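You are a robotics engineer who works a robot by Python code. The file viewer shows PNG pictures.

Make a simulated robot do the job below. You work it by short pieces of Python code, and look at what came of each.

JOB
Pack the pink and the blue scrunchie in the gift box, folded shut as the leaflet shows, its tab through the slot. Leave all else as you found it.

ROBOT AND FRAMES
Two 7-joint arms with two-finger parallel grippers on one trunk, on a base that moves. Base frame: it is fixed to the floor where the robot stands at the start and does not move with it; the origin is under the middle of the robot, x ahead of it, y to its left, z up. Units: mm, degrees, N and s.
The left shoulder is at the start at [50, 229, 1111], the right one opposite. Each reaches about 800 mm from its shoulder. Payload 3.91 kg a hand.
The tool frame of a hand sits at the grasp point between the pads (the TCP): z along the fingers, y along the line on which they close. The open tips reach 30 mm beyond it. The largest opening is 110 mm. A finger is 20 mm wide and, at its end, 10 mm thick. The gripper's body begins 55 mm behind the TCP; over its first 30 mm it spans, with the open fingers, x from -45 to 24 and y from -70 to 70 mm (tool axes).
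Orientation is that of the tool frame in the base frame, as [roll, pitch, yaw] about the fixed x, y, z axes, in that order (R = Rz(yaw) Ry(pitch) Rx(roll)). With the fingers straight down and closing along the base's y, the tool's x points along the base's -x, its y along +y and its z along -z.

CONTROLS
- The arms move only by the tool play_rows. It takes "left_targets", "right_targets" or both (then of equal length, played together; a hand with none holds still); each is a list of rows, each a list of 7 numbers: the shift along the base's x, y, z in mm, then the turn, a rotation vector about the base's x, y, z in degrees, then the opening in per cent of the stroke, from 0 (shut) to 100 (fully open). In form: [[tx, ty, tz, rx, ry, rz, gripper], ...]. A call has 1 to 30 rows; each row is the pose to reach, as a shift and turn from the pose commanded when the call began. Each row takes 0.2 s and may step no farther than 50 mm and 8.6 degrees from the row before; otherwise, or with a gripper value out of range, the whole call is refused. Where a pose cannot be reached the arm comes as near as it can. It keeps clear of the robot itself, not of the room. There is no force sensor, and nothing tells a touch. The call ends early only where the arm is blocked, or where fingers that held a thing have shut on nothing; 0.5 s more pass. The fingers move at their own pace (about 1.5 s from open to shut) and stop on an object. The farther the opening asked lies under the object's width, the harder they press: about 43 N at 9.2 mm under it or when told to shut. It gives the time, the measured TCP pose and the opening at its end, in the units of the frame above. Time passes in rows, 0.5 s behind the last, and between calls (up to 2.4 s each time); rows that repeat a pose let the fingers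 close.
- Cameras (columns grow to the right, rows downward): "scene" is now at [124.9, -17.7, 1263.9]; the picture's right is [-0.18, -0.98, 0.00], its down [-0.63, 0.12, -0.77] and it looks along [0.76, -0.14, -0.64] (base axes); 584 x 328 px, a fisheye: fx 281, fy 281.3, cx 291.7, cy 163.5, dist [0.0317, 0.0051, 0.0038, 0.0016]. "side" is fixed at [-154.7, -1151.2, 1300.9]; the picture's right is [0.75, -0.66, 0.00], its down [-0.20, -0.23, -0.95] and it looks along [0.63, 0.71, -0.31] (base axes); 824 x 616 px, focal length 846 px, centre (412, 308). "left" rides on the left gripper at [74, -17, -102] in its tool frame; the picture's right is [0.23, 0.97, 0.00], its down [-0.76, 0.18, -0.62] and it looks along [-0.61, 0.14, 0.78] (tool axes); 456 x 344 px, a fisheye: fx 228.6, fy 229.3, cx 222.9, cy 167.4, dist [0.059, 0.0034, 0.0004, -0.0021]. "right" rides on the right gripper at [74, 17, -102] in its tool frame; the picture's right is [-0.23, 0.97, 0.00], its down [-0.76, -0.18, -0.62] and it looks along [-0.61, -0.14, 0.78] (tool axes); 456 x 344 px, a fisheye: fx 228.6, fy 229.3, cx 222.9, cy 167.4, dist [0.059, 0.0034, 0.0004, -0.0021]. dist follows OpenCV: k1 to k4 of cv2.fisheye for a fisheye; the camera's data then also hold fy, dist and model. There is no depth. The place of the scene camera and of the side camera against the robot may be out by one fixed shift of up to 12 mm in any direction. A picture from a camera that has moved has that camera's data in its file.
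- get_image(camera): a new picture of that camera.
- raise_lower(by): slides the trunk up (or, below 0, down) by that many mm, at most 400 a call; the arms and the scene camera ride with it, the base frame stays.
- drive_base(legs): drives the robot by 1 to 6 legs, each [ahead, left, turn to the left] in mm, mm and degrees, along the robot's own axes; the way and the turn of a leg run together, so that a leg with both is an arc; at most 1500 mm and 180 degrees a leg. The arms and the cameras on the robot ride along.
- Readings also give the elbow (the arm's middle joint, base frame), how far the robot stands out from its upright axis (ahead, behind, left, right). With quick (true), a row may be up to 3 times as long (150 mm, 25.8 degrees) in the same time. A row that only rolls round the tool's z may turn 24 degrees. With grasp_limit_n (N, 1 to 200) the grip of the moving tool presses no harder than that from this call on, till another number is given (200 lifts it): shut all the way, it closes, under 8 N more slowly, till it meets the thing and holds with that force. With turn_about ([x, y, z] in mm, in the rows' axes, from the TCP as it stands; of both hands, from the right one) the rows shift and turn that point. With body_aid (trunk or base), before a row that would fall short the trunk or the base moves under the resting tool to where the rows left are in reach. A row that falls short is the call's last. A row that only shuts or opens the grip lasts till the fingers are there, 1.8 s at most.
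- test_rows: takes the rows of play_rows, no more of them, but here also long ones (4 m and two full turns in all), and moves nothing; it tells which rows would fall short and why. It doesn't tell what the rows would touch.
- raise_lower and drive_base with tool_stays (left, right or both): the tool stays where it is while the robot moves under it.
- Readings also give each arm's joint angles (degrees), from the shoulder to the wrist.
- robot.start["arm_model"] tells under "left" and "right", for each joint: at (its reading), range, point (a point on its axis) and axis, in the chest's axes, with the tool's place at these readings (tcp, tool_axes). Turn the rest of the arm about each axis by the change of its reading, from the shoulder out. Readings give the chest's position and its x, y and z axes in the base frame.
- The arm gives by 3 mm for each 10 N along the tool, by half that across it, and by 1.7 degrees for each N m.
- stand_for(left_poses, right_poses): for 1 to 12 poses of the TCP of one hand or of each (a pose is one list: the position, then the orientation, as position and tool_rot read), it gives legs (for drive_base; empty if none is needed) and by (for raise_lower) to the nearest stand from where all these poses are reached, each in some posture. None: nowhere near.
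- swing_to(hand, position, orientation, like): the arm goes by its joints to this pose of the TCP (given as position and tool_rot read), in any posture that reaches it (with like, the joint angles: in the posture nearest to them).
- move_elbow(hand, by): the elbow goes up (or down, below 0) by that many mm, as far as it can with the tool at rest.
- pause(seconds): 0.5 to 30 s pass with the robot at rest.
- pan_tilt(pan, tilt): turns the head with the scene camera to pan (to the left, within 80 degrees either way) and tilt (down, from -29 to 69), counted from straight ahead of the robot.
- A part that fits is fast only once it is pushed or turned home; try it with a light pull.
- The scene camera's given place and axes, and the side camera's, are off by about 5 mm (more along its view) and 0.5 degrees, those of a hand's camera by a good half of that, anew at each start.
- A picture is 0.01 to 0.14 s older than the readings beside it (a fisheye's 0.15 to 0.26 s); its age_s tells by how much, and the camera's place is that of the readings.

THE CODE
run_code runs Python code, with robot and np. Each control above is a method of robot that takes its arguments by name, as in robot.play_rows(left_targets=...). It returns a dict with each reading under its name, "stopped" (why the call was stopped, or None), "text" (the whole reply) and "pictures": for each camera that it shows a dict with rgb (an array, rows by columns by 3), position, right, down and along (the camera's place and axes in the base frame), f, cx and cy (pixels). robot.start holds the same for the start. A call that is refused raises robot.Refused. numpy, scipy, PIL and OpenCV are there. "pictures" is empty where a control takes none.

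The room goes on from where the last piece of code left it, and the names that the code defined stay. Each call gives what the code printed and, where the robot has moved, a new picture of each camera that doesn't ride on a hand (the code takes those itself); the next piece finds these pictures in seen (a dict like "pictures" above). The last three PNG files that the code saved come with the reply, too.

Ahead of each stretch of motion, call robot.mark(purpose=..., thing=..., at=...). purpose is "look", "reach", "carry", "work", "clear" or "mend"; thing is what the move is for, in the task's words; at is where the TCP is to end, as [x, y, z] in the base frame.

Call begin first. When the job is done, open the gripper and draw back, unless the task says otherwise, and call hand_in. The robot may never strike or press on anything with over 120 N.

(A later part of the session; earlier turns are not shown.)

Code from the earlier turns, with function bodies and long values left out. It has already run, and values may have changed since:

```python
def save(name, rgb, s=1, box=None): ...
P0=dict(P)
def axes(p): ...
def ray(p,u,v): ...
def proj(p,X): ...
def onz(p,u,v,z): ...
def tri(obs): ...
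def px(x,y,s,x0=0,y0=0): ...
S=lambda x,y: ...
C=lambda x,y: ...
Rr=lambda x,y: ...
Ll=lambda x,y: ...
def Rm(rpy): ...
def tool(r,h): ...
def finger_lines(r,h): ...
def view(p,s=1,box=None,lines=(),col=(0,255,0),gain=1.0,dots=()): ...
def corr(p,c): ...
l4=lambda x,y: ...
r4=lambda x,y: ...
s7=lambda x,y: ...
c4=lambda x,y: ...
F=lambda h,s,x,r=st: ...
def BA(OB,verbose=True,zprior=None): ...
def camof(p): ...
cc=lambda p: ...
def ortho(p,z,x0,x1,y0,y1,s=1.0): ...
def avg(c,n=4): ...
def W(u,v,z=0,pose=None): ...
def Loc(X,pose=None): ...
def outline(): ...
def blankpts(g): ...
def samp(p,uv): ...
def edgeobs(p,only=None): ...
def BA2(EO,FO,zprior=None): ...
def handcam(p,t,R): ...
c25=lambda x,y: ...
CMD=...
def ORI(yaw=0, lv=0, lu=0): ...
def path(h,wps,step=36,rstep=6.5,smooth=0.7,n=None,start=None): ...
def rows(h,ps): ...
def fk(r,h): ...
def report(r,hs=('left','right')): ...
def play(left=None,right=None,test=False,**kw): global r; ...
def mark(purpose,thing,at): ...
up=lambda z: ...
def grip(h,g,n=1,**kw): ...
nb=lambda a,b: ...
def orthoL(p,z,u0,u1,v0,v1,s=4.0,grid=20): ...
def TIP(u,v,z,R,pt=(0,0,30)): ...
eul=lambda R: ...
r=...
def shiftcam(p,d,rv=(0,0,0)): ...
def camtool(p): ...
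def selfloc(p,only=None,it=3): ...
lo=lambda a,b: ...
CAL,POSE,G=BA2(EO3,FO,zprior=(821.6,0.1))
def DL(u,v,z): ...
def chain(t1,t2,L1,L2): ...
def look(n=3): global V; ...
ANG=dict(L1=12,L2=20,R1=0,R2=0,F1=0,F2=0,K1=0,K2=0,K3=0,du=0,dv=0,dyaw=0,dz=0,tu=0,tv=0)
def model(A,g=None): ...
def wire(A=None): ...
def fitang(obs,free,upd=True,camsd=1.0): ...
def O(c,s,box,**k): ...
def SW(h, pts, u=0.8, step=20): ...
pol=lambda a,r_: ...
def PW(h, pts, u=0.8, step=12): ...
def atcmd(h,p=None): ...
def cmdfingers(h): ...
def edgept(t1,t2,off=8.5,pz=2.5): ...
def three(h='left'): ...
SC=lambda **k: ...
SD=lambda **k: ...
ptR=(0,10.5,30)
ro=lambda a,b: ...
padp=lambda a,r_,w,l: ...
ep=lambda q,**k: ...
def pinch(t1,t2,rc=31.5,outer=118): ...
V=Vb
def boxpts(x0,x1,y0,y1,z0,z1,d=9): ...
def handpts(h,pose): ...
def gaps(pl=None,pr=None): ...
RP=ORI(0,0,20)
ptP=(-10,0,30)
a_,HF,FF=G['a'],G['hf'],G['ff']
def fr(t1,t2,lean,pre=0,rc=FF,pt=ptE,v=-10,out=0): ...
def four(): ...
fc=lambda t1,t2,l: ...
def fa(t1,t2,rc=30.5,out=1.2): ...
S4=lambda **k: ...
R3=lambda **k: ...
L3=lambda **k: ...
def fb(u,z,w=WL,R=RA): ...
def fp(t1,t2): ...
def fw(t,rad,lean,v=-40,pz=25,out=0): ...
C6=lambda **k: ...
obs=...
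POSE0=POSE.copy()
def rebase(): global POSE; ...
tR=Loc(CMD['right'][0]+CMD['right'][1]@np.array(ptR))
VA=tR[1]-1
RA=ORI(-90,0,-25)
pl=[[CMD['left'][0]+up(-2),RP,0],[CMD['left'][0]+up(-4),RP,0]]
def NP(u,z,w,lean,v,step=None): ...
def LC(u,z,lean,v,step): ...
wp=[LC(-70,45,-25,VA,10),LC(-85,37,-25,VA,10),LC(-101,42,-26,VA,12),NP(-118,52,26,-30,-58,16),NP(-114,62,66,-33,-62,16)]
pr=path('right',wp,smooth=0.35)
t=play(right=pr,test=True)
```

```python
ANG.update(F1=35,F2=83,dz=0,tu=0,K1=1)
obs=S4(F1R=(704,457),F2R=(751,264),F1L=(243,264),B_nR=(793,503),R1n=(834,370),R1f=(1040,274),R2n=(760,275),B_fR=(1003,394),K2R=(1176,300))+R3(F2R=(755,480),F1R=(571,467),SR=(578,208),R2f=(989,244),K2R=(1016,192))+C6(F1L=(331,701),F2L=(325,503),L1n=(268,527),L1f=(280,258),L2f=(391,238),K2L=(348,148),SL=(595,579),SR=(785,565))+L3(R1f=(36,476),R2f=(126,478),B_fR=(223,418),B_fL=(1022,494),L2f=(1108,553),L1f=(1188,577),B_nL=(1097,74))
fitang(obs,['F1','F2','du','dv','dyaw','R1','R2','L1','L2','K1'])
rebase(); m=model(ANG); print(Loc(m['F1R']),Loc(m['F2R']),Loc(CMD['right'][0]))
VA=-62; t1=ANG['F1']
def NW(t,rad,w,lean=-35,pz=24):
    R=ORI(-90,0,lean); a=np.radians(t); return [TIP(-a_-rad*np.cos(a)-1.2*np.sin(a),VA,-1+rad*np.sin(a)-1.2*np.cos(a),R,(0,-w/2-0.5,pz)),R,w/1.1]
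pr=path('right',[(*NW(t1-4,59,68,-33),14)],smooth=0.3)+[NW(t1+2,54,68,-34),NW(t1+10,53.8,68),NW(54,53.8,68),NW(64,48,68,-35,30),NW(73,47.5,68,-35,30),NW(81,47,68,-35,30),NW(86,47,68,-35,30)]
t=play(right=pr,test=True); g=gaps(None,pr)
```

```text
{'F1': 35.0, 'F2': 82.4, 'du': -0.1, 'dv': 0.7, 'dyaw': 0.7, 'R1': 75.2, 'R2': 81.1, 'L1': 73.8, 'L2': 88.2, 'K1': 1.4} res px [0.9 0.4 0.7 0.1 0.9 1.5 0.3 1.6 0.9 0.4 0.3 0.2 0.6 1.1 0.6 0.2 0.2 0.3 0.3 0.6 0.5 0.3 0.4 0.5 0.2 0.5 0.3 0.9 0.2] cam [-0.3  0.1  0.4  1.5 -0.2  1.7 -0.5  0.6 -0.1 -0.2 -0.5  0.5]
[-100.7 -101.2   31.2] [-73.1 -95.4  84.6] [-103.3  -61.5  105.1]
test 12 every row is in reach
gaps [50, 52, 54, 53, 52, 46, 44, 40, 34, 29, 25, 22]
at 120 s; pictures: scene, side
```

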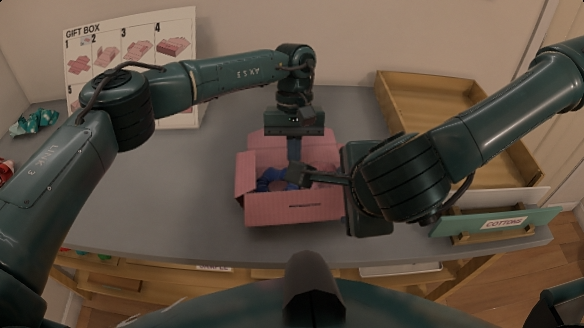

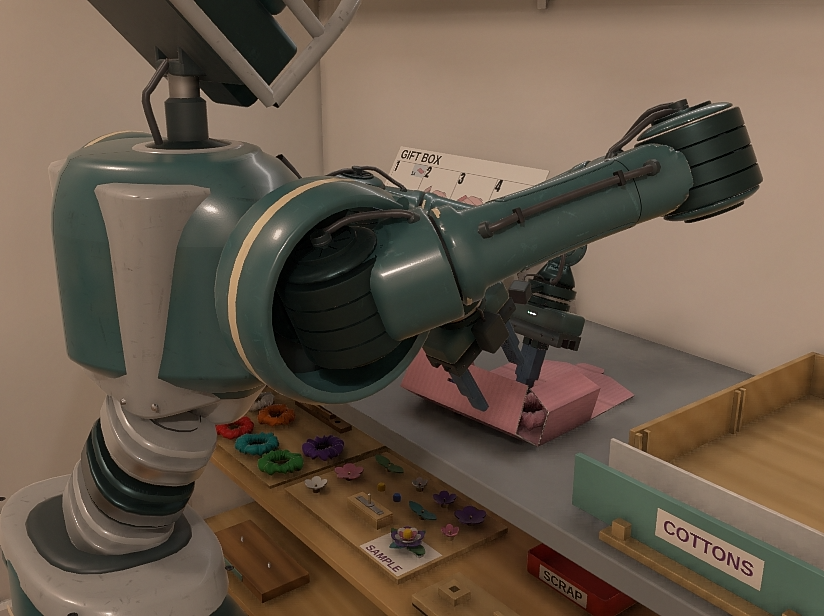

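```python
mark('work','front wall and flap 2 of the gift box',pr[-1][0])
play(right=pr)
look(); four()
```

```text
stopped: None t 122.7 chest [185.5, -402.0, 1111.9]
right loc [-51.1 -62.2  90.3] err [-1.6 -0.2  0.2] rot err [0.1 0.2 0.1] w 68.7 q [109.0, 28.1, -118.2, 131.1, -126.3, 71.2, 17.3]
at 123 s; pictures: scene, side, a.png, b.png
```

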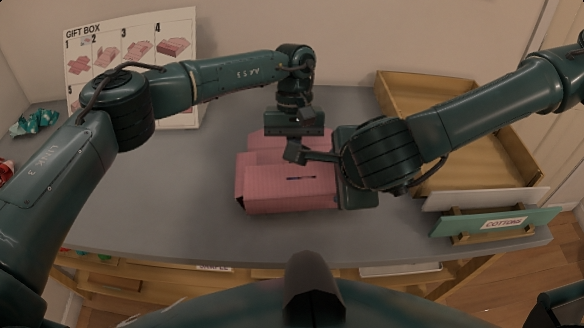

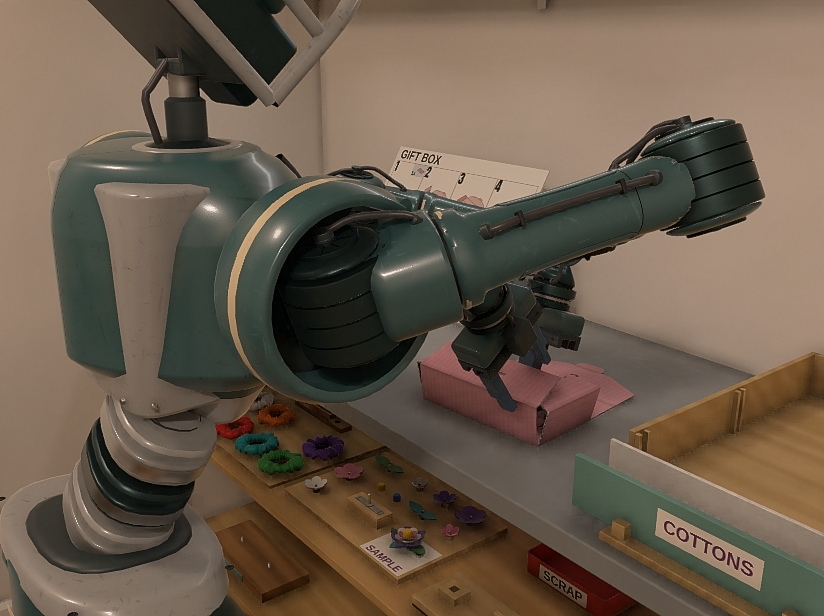

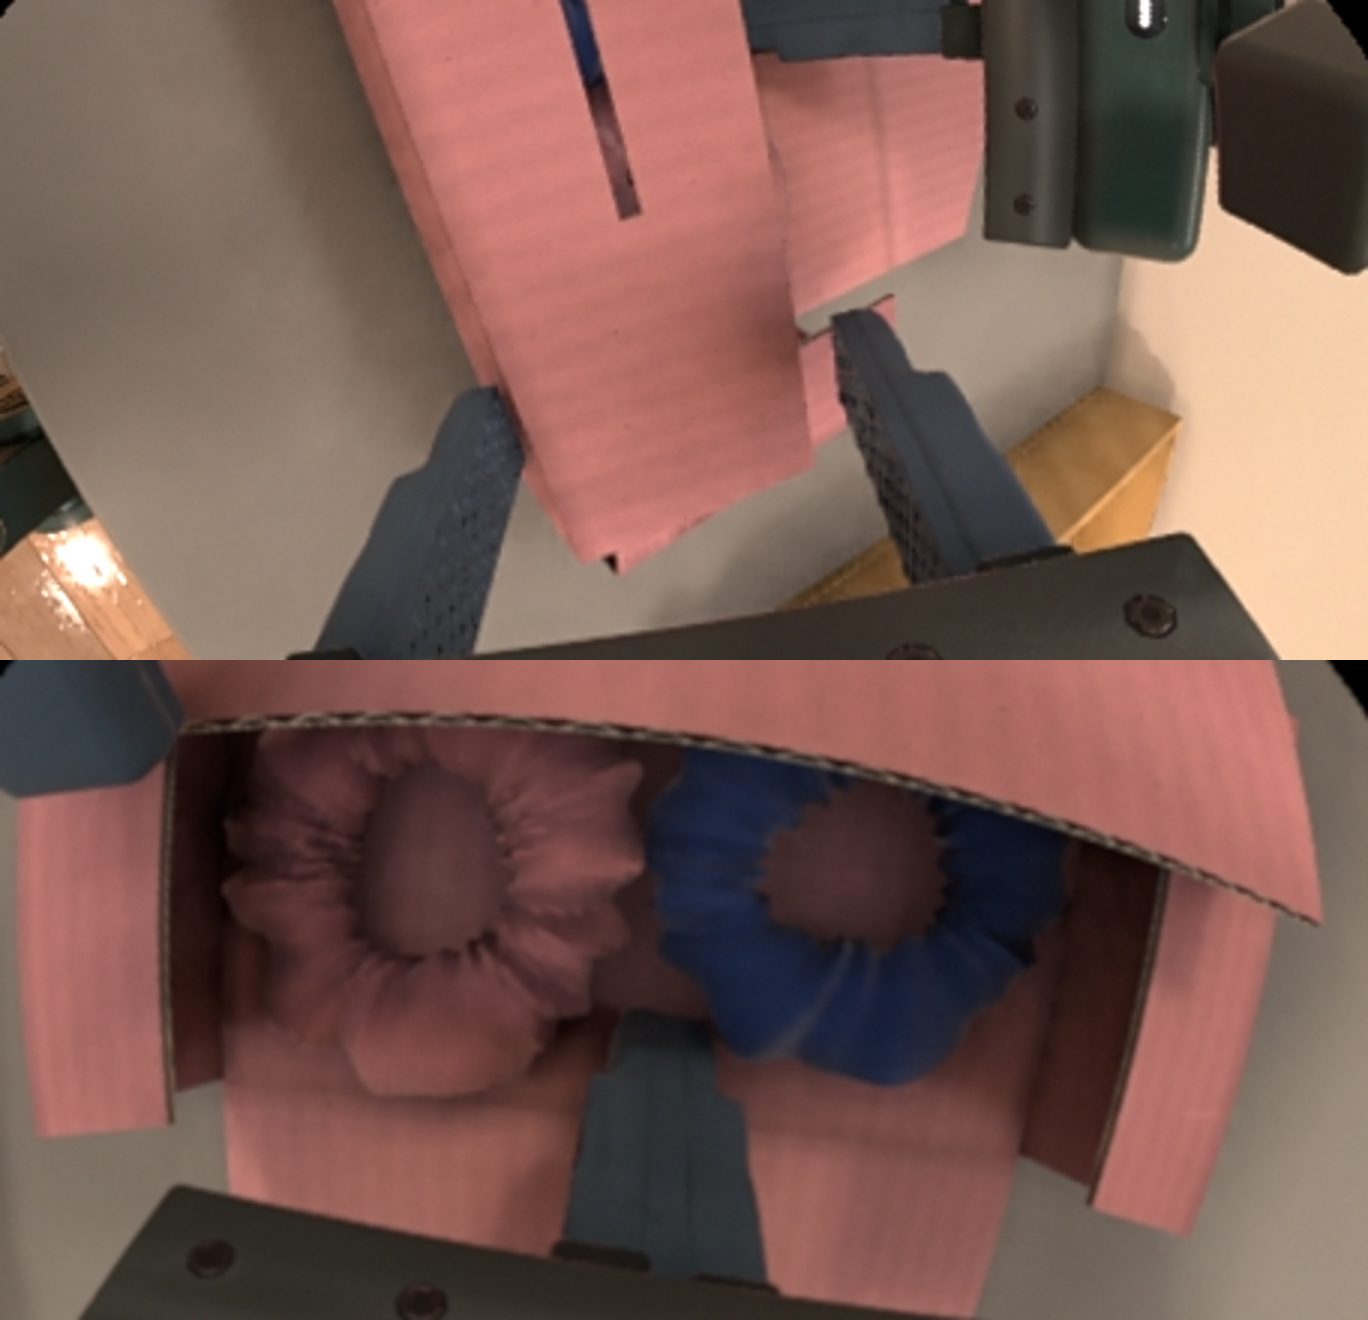

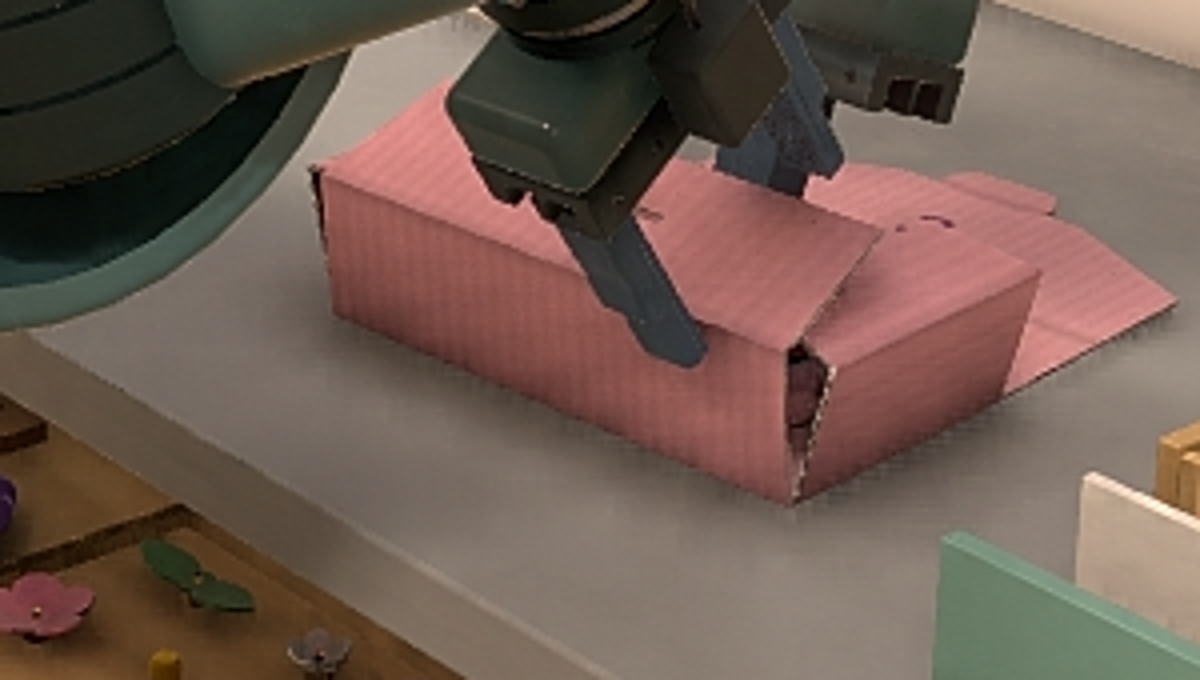

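```python
import inspect
print(CMD); print(POSE, POSE0); print(ANG); print(G)
look(); four()
```

```text
{'left': [array([ 681.6, -432. ,  843.7]), array([[-0.9,  0.1, -0.3],
       [ 0.1,  1. ,  0. ],
       [ 0.3,  0. , -0.9]]), 0], 'right': [array([ 587.1, -503.7,  911.7]), array([[-0. ,  0.8,  0.6],
       [ 1. ,  0. ,  0. ],
       [-0. ,  0.6, -0.8]]), 61.81818181818181]}
[ 634.3 -439.9  821.6    2.1] [ 649.1 -433.   821.6   -3.5]
{'L1': 73.75123548904135, 'L2': 88.24812105871645, 'R1': 75.1798383472799, 'R2': 81.10083083553988, 'F1': 34.96043389358173, 'F2': 82.43058025664045, 'K1': 1.4325329569333054, 'K2': 0, 'K3': 0, 'du': 0, 'dv': 0, 'dyaw': 0, 'dz': 0, 'tu': 0, 'tv': 0}
{'a': np.float64(56.04259326498807), 'b': np.float64(100.93015422071109), 'h': np.float64(52.676642546246214), 'hf': np.float64(54.52941647738201), 'hk': np.float64(56.488144977129), 'sf': np.float64(39.617996419650716), 'st': np.float64(9.522646060318605), 'ff': np.float64(60.10331188198111), 'ft': np.float64(5.496352223112044), 'k1': np.float64(50.39834671424193), 'k2': np.float64(82.45894250552908), 'kw': np.float64(36.28749927648518), 'tl': np.float64(16.218731302024118), 'tw': np.float64(24.76481971054584), 'tw2': np.float64(16.735381814688076), 'sl': np.float64(31.493637563515126), 'sw': np.float64(26.227449581013527), 'ea': np.float64(-1.5075520873055652), 'eb': np.float64(0.27771627899835144), 'kc': np.float64(80.7756640201115)}
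at 123 s; pictures: a.png, b.png
```

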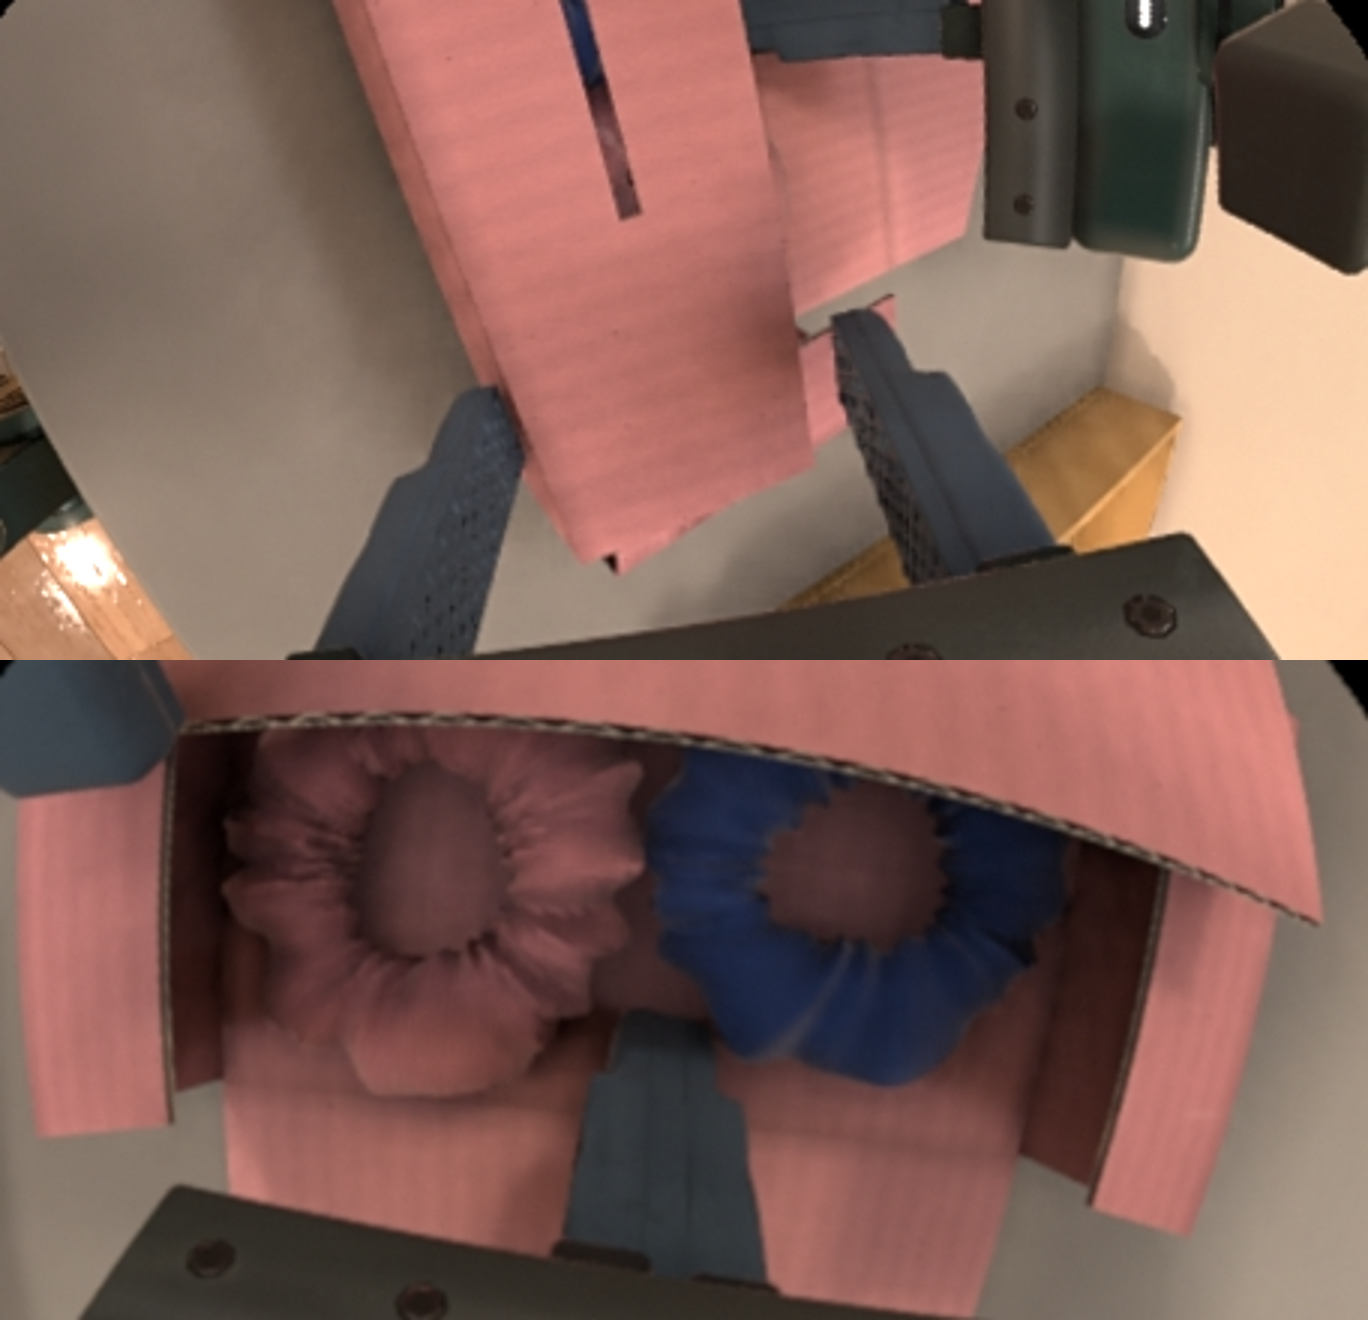

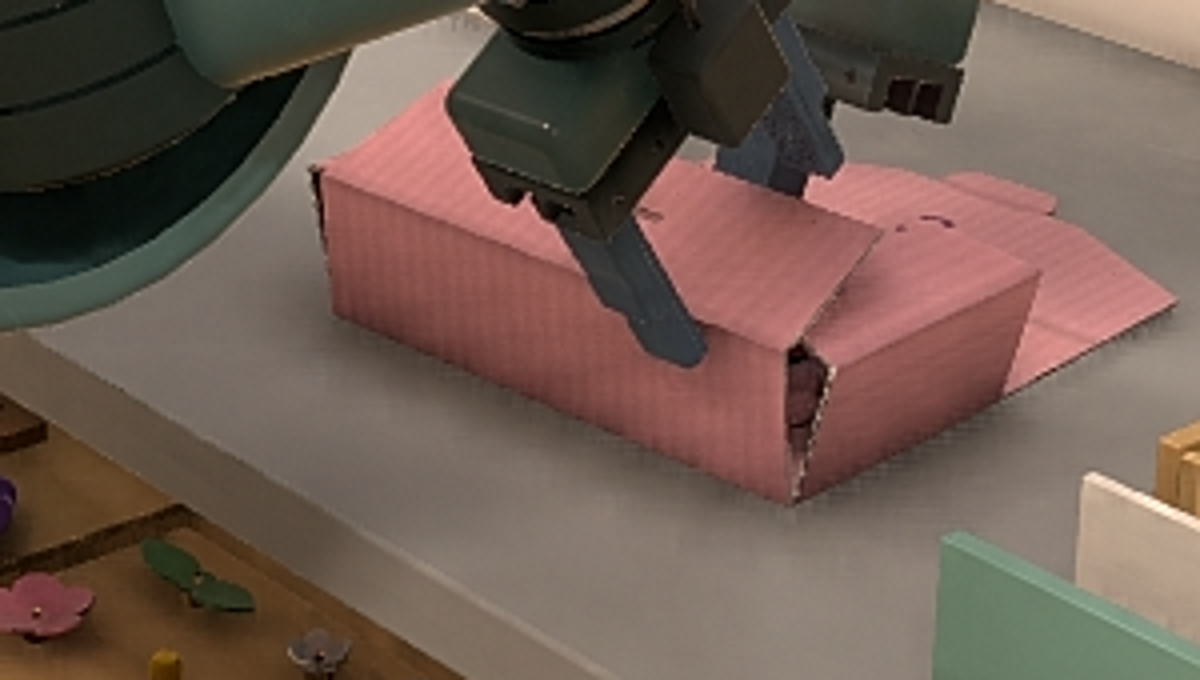

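```python
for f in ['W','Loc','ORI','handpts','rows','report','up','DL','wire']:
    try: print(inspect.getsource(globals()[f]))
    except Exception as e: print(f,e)
print(r['text'][:2500])
save('a.png',view(V['scene'],2.5,gain=1.2)); save('b.png',view(V['side'],1.5,gain=1.3))
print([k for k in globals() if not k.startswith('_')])
```

```text
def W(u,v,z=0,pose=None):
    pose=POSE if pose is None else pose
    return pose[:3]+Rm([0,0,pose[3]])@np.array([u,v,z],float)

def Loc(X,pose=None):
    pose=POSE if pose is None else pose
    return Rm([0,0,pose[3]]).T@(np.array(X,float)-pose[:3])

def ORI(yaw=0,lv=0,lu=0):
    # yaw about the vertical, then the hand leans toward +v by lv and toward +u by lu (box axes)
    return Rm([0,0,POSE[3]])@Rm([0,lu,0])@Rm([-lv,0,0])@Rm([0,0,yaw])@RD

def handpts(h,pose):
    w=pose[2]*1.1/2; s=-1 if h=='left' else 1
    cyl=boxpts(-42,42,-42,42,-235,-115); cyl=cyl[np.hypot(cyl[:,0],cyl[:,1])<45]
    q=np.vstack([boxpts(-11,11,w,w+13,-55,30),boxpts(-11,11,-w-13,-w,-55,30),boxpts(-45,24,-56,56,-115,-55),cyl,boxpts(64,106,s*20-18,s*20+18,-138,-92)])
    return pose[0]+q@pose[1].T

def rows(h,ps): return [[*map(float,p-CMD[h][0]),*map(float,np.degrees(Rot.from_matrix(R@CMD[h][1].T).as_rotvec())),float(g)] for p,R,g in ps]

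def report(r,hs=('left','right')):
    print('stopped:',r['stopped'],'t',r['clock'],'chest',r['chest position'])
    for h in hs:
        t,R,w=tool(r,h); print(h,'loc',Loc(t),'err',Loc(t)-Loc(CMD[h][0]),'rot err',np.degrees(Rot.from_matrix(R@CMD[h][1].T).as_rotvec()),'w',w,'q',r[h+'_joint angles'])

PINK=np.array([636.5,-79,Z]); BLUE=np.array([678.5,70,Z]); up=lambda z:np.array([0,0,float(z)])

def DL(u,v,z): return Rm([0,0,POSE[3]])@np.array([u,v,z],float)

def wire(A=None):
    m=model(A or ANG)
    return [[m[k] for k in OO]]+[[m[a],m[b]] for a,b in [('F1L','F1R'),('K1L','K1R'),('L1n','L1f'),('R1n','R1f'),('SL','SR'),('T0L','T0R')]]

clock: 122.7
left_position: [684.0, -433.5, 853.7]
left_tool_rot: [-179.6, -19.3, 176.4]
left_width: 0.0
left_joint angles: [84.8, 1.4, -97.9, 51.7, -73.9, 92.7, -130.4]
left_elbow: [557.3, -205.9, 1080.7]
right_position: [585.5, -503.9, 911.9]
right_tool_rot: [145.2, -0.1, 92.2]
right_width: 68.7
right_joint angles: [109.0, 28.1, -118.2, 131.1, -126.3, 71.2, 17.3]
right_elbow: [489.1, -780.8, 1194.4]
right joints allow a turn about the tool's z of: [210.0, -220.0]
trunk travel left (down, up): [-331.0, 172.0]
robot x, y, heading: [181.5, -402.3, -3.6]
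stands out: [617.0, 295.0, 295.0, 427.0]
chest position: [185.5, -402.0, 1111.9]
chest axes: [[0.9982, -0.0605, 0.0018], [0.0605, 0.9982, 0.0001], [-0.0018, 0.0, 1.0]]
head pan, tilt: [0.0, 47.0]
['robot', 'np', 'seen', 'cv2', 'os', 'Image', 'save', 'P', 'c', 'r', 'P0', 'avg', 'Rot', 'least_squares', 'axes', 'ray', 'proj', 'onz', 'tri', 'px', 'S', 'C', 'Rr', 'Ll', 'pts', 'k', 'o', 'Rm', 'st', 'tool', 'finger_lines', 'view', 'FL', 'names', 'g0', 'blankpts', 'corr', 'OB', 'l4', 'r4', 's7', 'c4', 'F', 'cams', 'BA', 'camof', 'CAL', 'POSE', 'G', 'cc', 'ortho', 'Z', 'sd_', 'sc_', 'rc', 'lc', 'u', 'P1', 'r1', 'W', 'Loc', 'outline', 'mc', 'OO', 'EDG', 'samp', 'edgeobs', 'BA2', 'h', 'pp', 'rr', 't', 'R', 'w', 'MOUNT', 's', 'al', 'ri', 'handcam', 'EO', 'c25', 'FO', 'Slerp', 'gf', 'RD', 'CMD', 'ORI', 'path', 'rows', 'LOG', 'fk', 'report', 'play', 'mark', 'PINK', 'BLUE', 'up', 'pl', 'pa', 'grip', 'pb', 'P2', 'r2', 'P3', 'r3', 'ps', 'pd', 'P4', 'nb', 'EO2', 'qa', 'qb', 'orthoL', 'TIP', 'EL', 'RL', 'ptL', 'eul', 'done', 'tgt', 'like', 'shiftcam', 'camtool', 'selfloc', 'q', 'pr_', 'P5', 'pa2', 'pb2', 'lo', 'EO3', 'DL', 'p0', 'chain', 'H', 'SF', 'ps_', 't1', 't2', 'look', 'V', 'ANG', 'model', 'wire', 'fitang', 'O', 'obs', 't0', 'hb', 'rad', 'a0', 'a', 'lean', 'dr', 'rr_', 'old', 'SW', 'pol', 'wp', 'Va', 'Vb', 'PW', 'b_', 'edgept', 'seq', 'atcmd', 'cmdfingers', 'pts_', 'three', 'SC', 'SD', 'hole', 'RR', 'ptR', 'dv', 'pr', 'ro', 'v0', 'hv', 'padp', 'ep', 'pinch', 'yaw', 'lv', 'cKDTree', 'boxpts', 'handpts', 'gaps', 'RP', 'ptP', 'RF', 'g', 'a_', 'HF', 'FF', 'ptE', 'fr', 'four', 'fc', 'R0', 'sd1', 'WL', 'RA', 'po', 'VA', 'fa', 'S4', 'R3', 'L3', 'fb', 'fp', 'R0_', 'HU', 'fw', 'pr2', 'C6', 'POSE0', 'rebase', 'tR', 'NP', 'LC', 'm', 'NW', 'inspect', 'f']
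at 123 s; pictures: a.png, b.png
```

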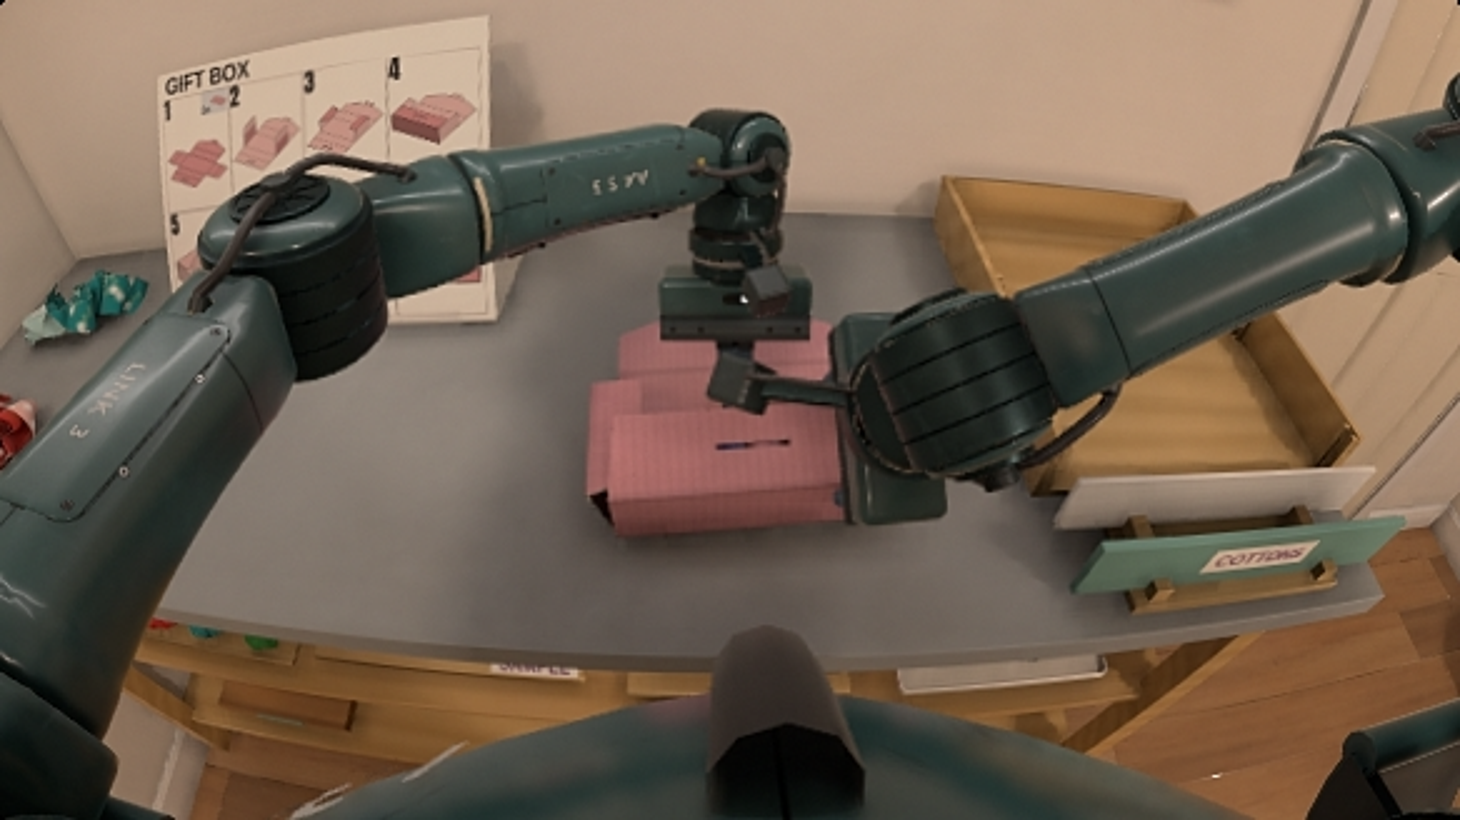

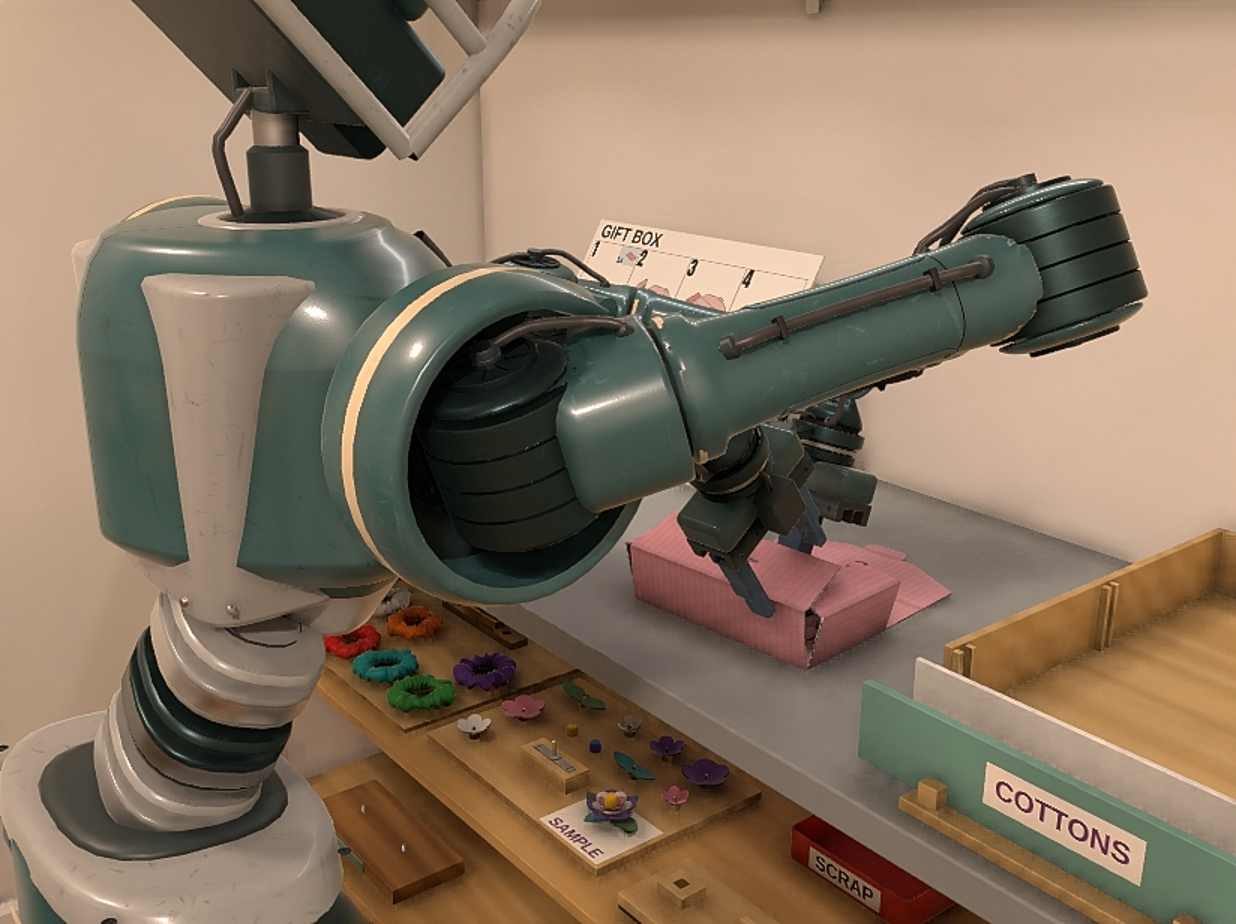

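```python
print([l for l in robot.start['text'].split('\n') if 'stands' in l])
print([(j['range']) for j in robot.start['arm_model']['left']['joints']] if 'joints' in robot.start['arm_model']['left'] else robot.start['arm_model']['left'])
def KC(u,z,lean,v,step=None):
    R=ORI(90,0,lean); q=[TIP(u,v,z,R,ptR),R,0]; return q+[step] if step else q
def KP(u,z,w,lean,v,step=None,pz=30):
    R=ORI(90,0,lean); q=[TIP(u,v,z,R,(0,-w/2,pz)),R,w/1.1]; return q+[step] if step else q
B0=np.array([181.5,-402.3,-3.6])
def asif(q,B):
    Q=Rm([0,0,B0[2]-B[2]]); return [np.array([B0[0],B0[1],0])+Q@(q[0]-np.array([B[0],B[1],0])),Q@q[1],q[2]]
keys=[[CMD['left'][0]+DL(40,0,50),CMD['left'][1],0],KC(213,20,5,0),KC(213,-1,5,0),KC(181,4,-5,0),KC(196,-1,0,-36),KC(154,97,-10,-36),KC(40,28,-10,-36),KC(110,110,0,-36),KP(112,10,95,35,-20),KP(85,45,95,35,-20),KP(57,46,95,35,-20),KP(57,46,50,12,-20)]
for B in ([205,-462,-24],[205,-430,-24]):
    B=np.array(B,float)
    pl=[asif(CMD['left'],B0+(B-B0)*t) for t in (.33,.66,1)]+[asif(q,B) for q in keys]
    pr=[asif(CMD['right'],B0+(B-B0)*t) for t in (.33,.66,1)]+[asif(NP(-56,43,15,-35,-62),B)]
    print(B); play(left=pl,right=pr,test=True)
save('a.png',view(P0['side'],1.3,gain=1.3))
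```

```text
['stands out: [516.0, 295.0, 416.0, 521.0]']
{'at': [107.0, 27.87, -90.43, 90.54, -74.83, 97.29, -116.37], 'range': [[-66.0, 170.0], [-23.0, 147.0], [-147.0, 147.0], [2.0, 144.0], [-164.0, 164.0], [-115.0, 115.0], [-172.0, 172.0]], 'point': [[50.0, 164.6, 0.0], [50.0, 229.0, 0.0], [128.6, 272.5, 24.0], [321.1, 356.2, 82.7], [380.4, 280.1, 100.1], [470.4, 98.9, 126.0], [470.4, 98.9, 71.0]], 'axis': [[0.0, -1.0, 0.0], [-0.2924, 0.0, 0.9563], [-0.8454, -0.4674, -0.2585], [0.289, 0.0067, -0.9573], [-0.4412, 0.8884, -0.127], [0.8956, 0.4448, 0.0001], [-0.0001, 0.0001, 1.0]], 'slides': [False, False, False, False, False, False, False], 'tcp': [470.4, 98.9, -64.0], 'tool_axes': [[-1.0, -0.0007, -0.0001], [-0.0007, 1.0, -0.0001], [0.0001, -0.0001, -1.0]]}
[ 205. -462.  -24.]
test 15 every row is in reach
[ 205. -430.  -24.]
test 15 every row is in reach
at 123 s; pictures: scene, side, a.png
```

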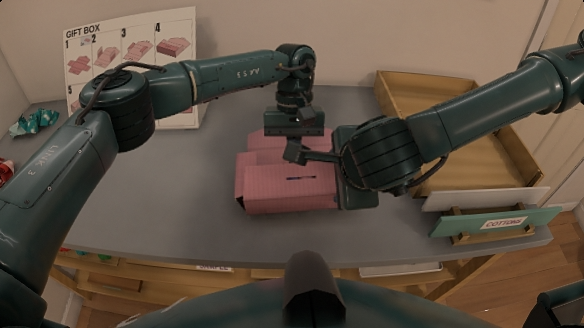

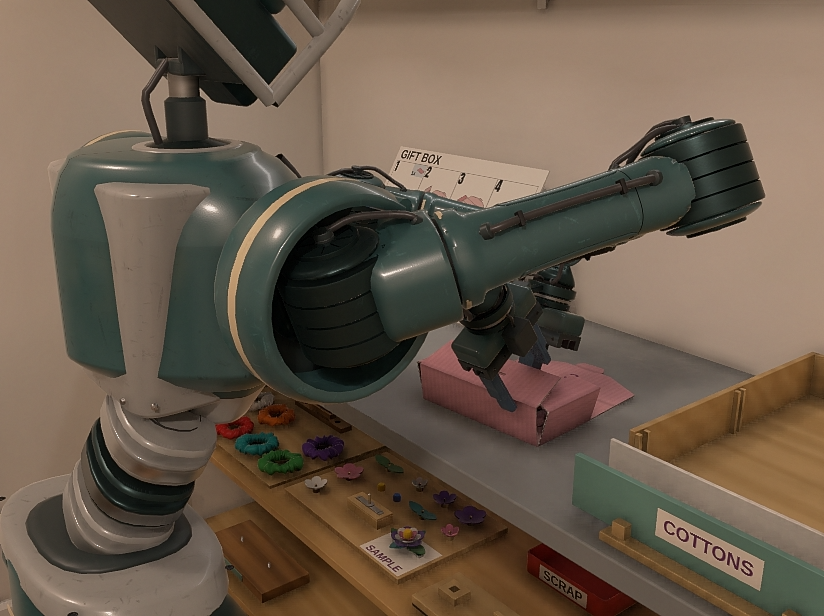

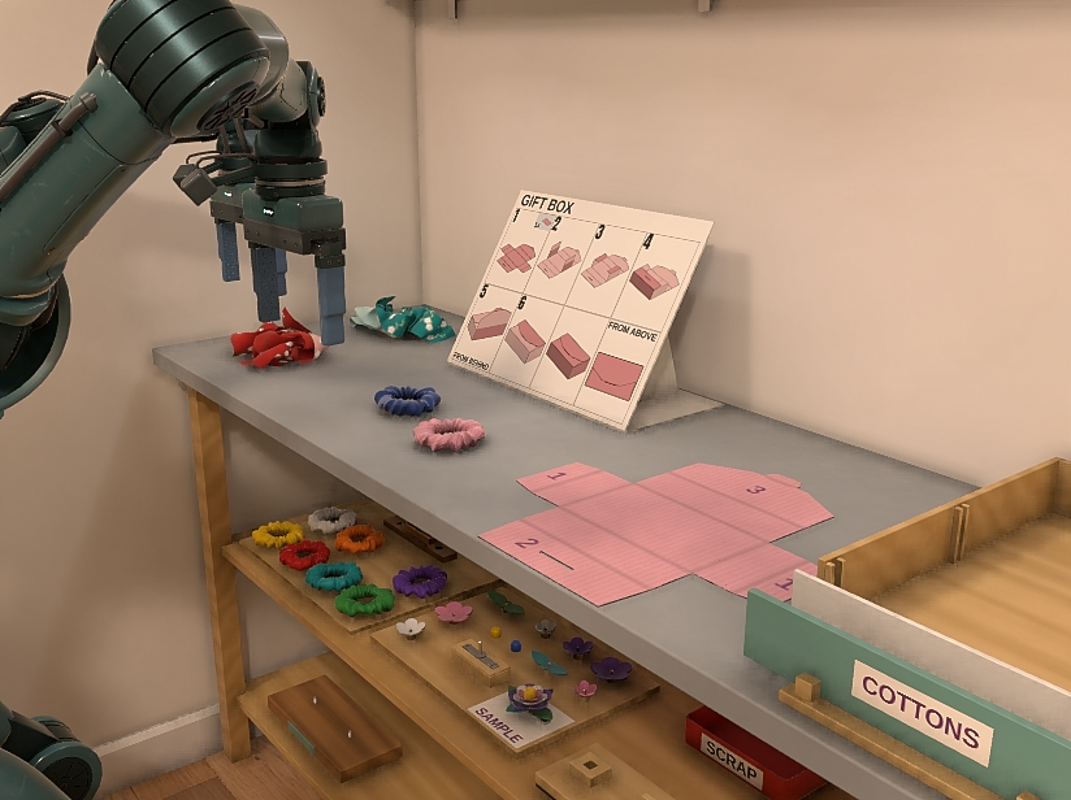

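```python
sd=cc(V['side'])
def circ(c,R,z): return [[c[0]+R*np.cos(t),c[1]+R*np.sin(t),z] for t in np.linspace(0,2*np.pi,40)]
save('a.png',view(sd,3,(0,380,420,616),gain=1.5))
save('b.png',view(P0['scene'],2.5,gain=1.5))
save('c.png',np.hstack([view(P0['left'],1.6,gain=1.5),view(P0['right'],1.6,gain=1.5)]))
for z in (300,400,500,550,600,650,700):
    print(z,[np.round(onz(sd,u,v,z)[:2]-B0[:2]) for u,v in [(100,540),(190,515),(212,560),(205,590),(170,615),(0,515),(50,493)]])
```

```text
300 [array([185., 831.]), array([372., 795.]), array([325., 613.]), array([268., 536.]), array([185., 512.]), array([  59., 1070.]), array([ 174., 1093.])]
400 [array([132., 675.]), array([301., 642.]), array([259., 479.]), array([207., 409.]), array([132., 387.]), array([ 19., 890.]), array([123., 911.])]
500 [array([ 80., 518.]), array([230., 489.]), array([193., 344.]), array([147., 281.]), array([ 80., 262.]), array([-21., 710.]), array([ 72., 728.])]
550 [array([ 54., 440.]), array([194., 413.]), array([160., 276.]), array([116., 218.]), array([ 54., 200.]), array([-41., 620.]), array([ 46., 637.])]
600 [array([ 28., 362.]), array([159., 336.]), array([127., 209.]), array([ 86., 154.]), array([ 28., 138.]), array([-61., 530.]), array([ 20., 546.])]
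650 [array([  2., 283.]), array([124., 260.]), array([ 93., 141.]), array([56., 91.]), array([ 2., 75.]), array([-81., 440.]), array([ -5., 454.])]
700 [array([-25., 205.]), array([ 88., 183.]), array([60., 74.]), array([26., 27.]), array([-25.,  13.]), array([-101.,  349.]), array([-31., 363.])]
at 123 s; pictures: a.png, b.png, c.png
```

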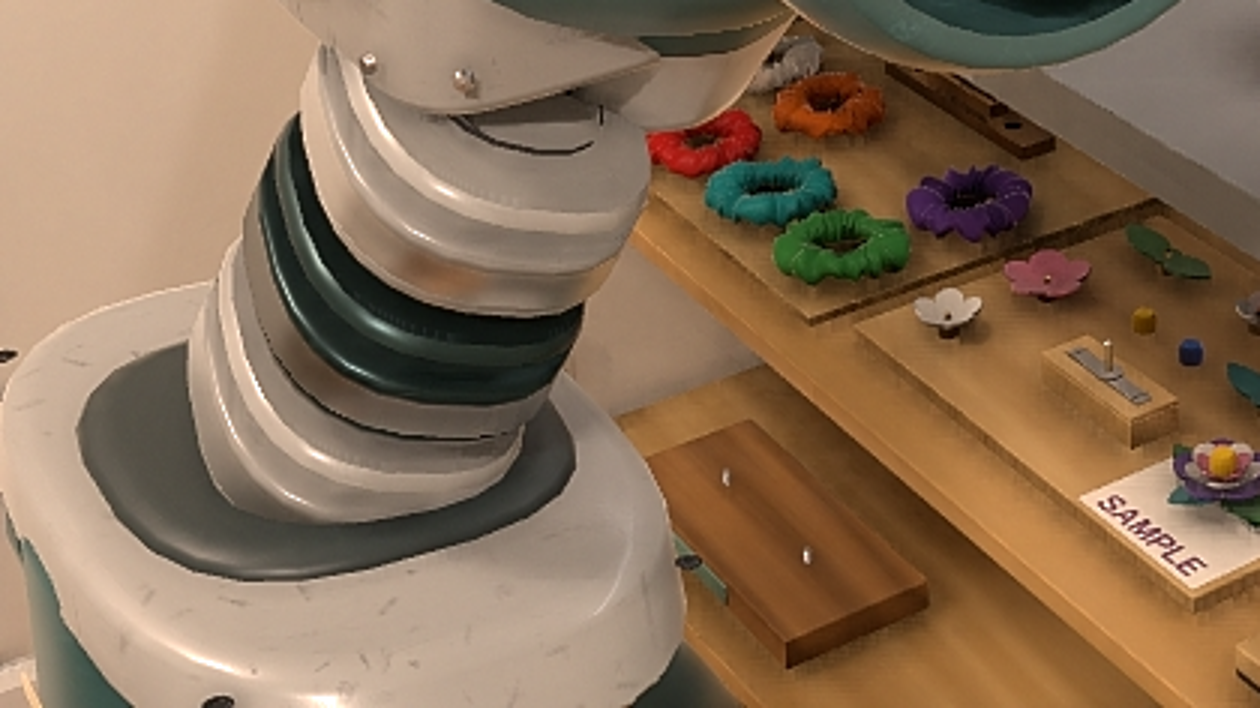

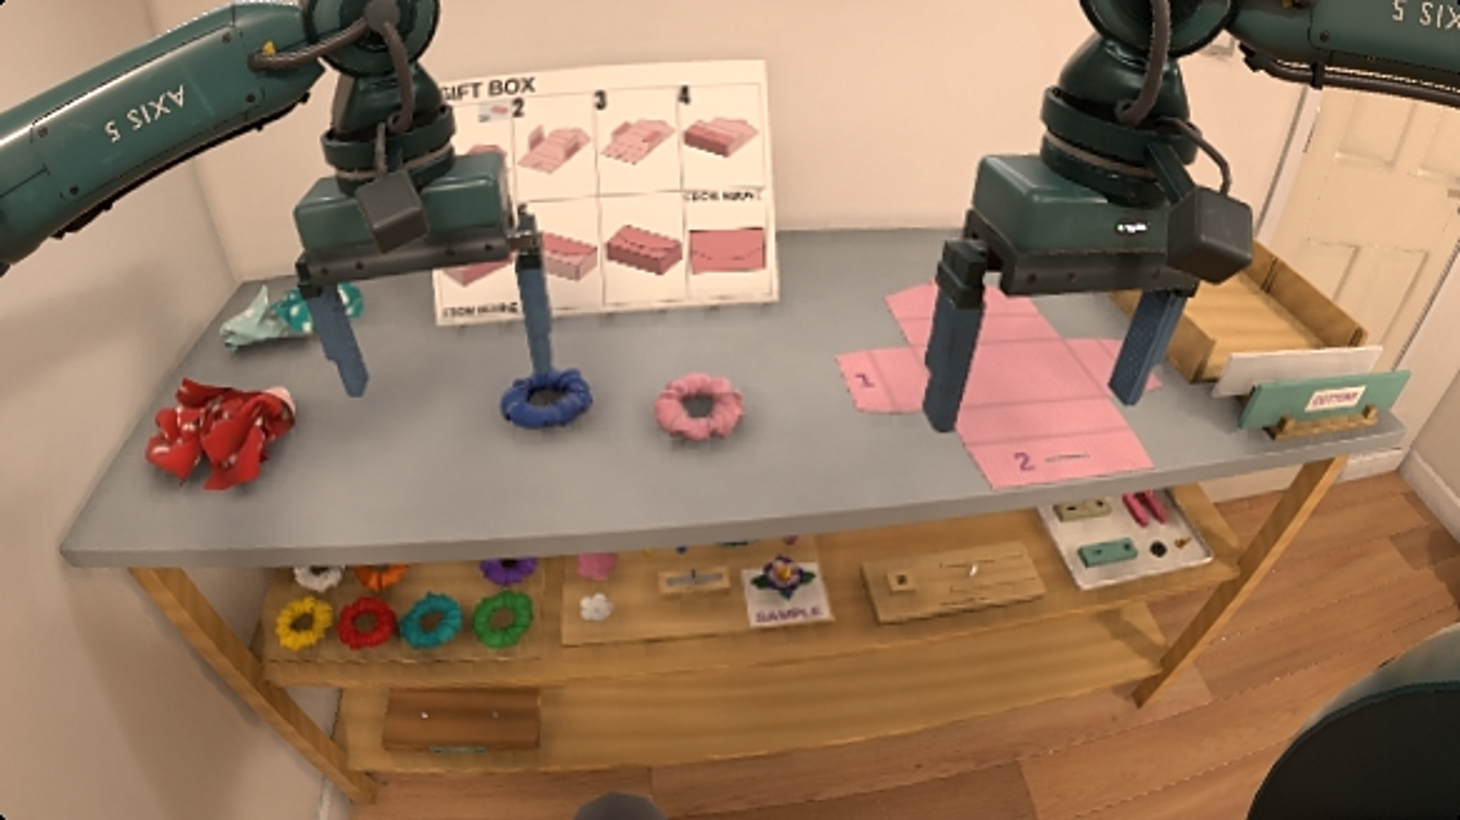

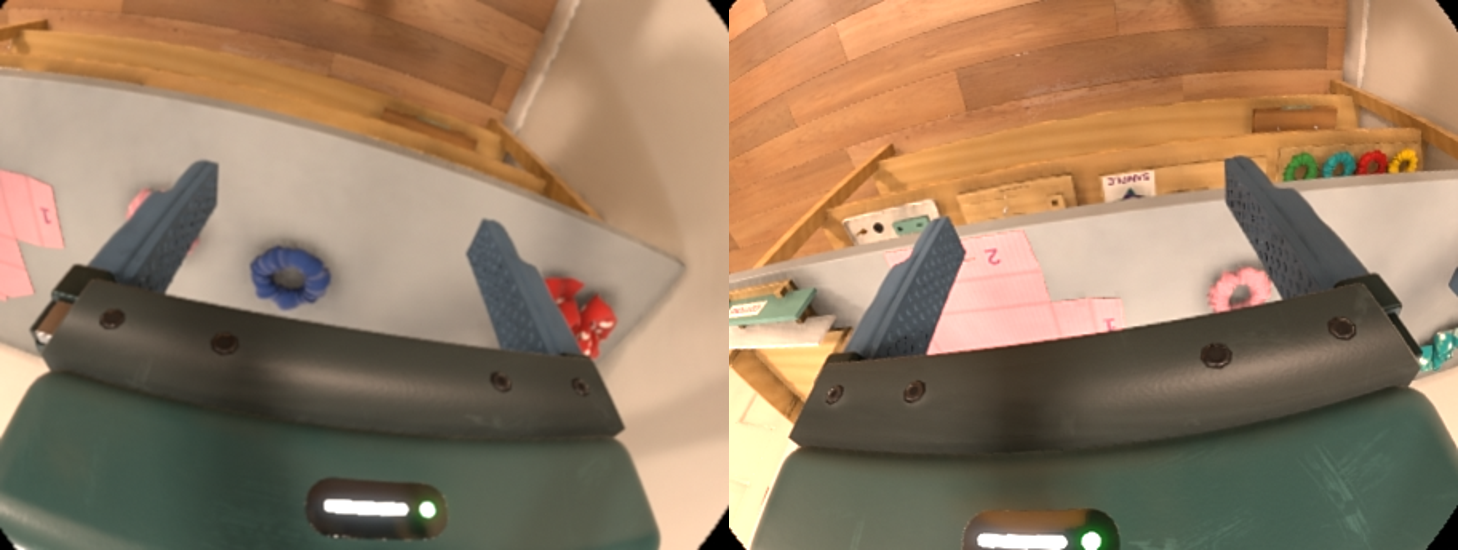

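```python
mid=[CMD['left'][0]+DL(40,0,50),CMD['left'][1],0]
for u in (195,205,212,218):
    for v in (0,12):
        print(u,v,end=' '); t=robot.test_rows(left_targets=rows('left',[mid,KP(u-30,30,110,2,v),KP(u,-2,110,2,v)]))['text']; print(t[:160])
A=dict(ANG,F1=85,F2=78)
save('a.png',np.vstack([view(cc(V['right']),3,(0,0,456,220),wire(A),gain=1.2),view(cc(V['left']),3,(0,0,456,220),wire(A),gain=1.2)]))
save('b.png',view(cc(V['side']),4,(340,320,640,490),wire(A),gain=1.4))
save('c.png',view(cc(V['scene']),6,(190,110,410,240),gain=1.3))
```

```text
195 0 every row is in reach
195 12 every row is in reach
205 0 every row is in reach
205 12 every row is in reach
212 0 every row is in reach
212 12 every row is in reach
218 0 left hand would fall short: row 3 (row 3: the arm is stretched; short by 6.0 mm and 0.0 degrees; the last pose is in reach with the trunk moved by -50.0 mm; wit
218 12 every row is in reach
at 123 s; pictures: scene, side, a.png, b.png, c.png
```

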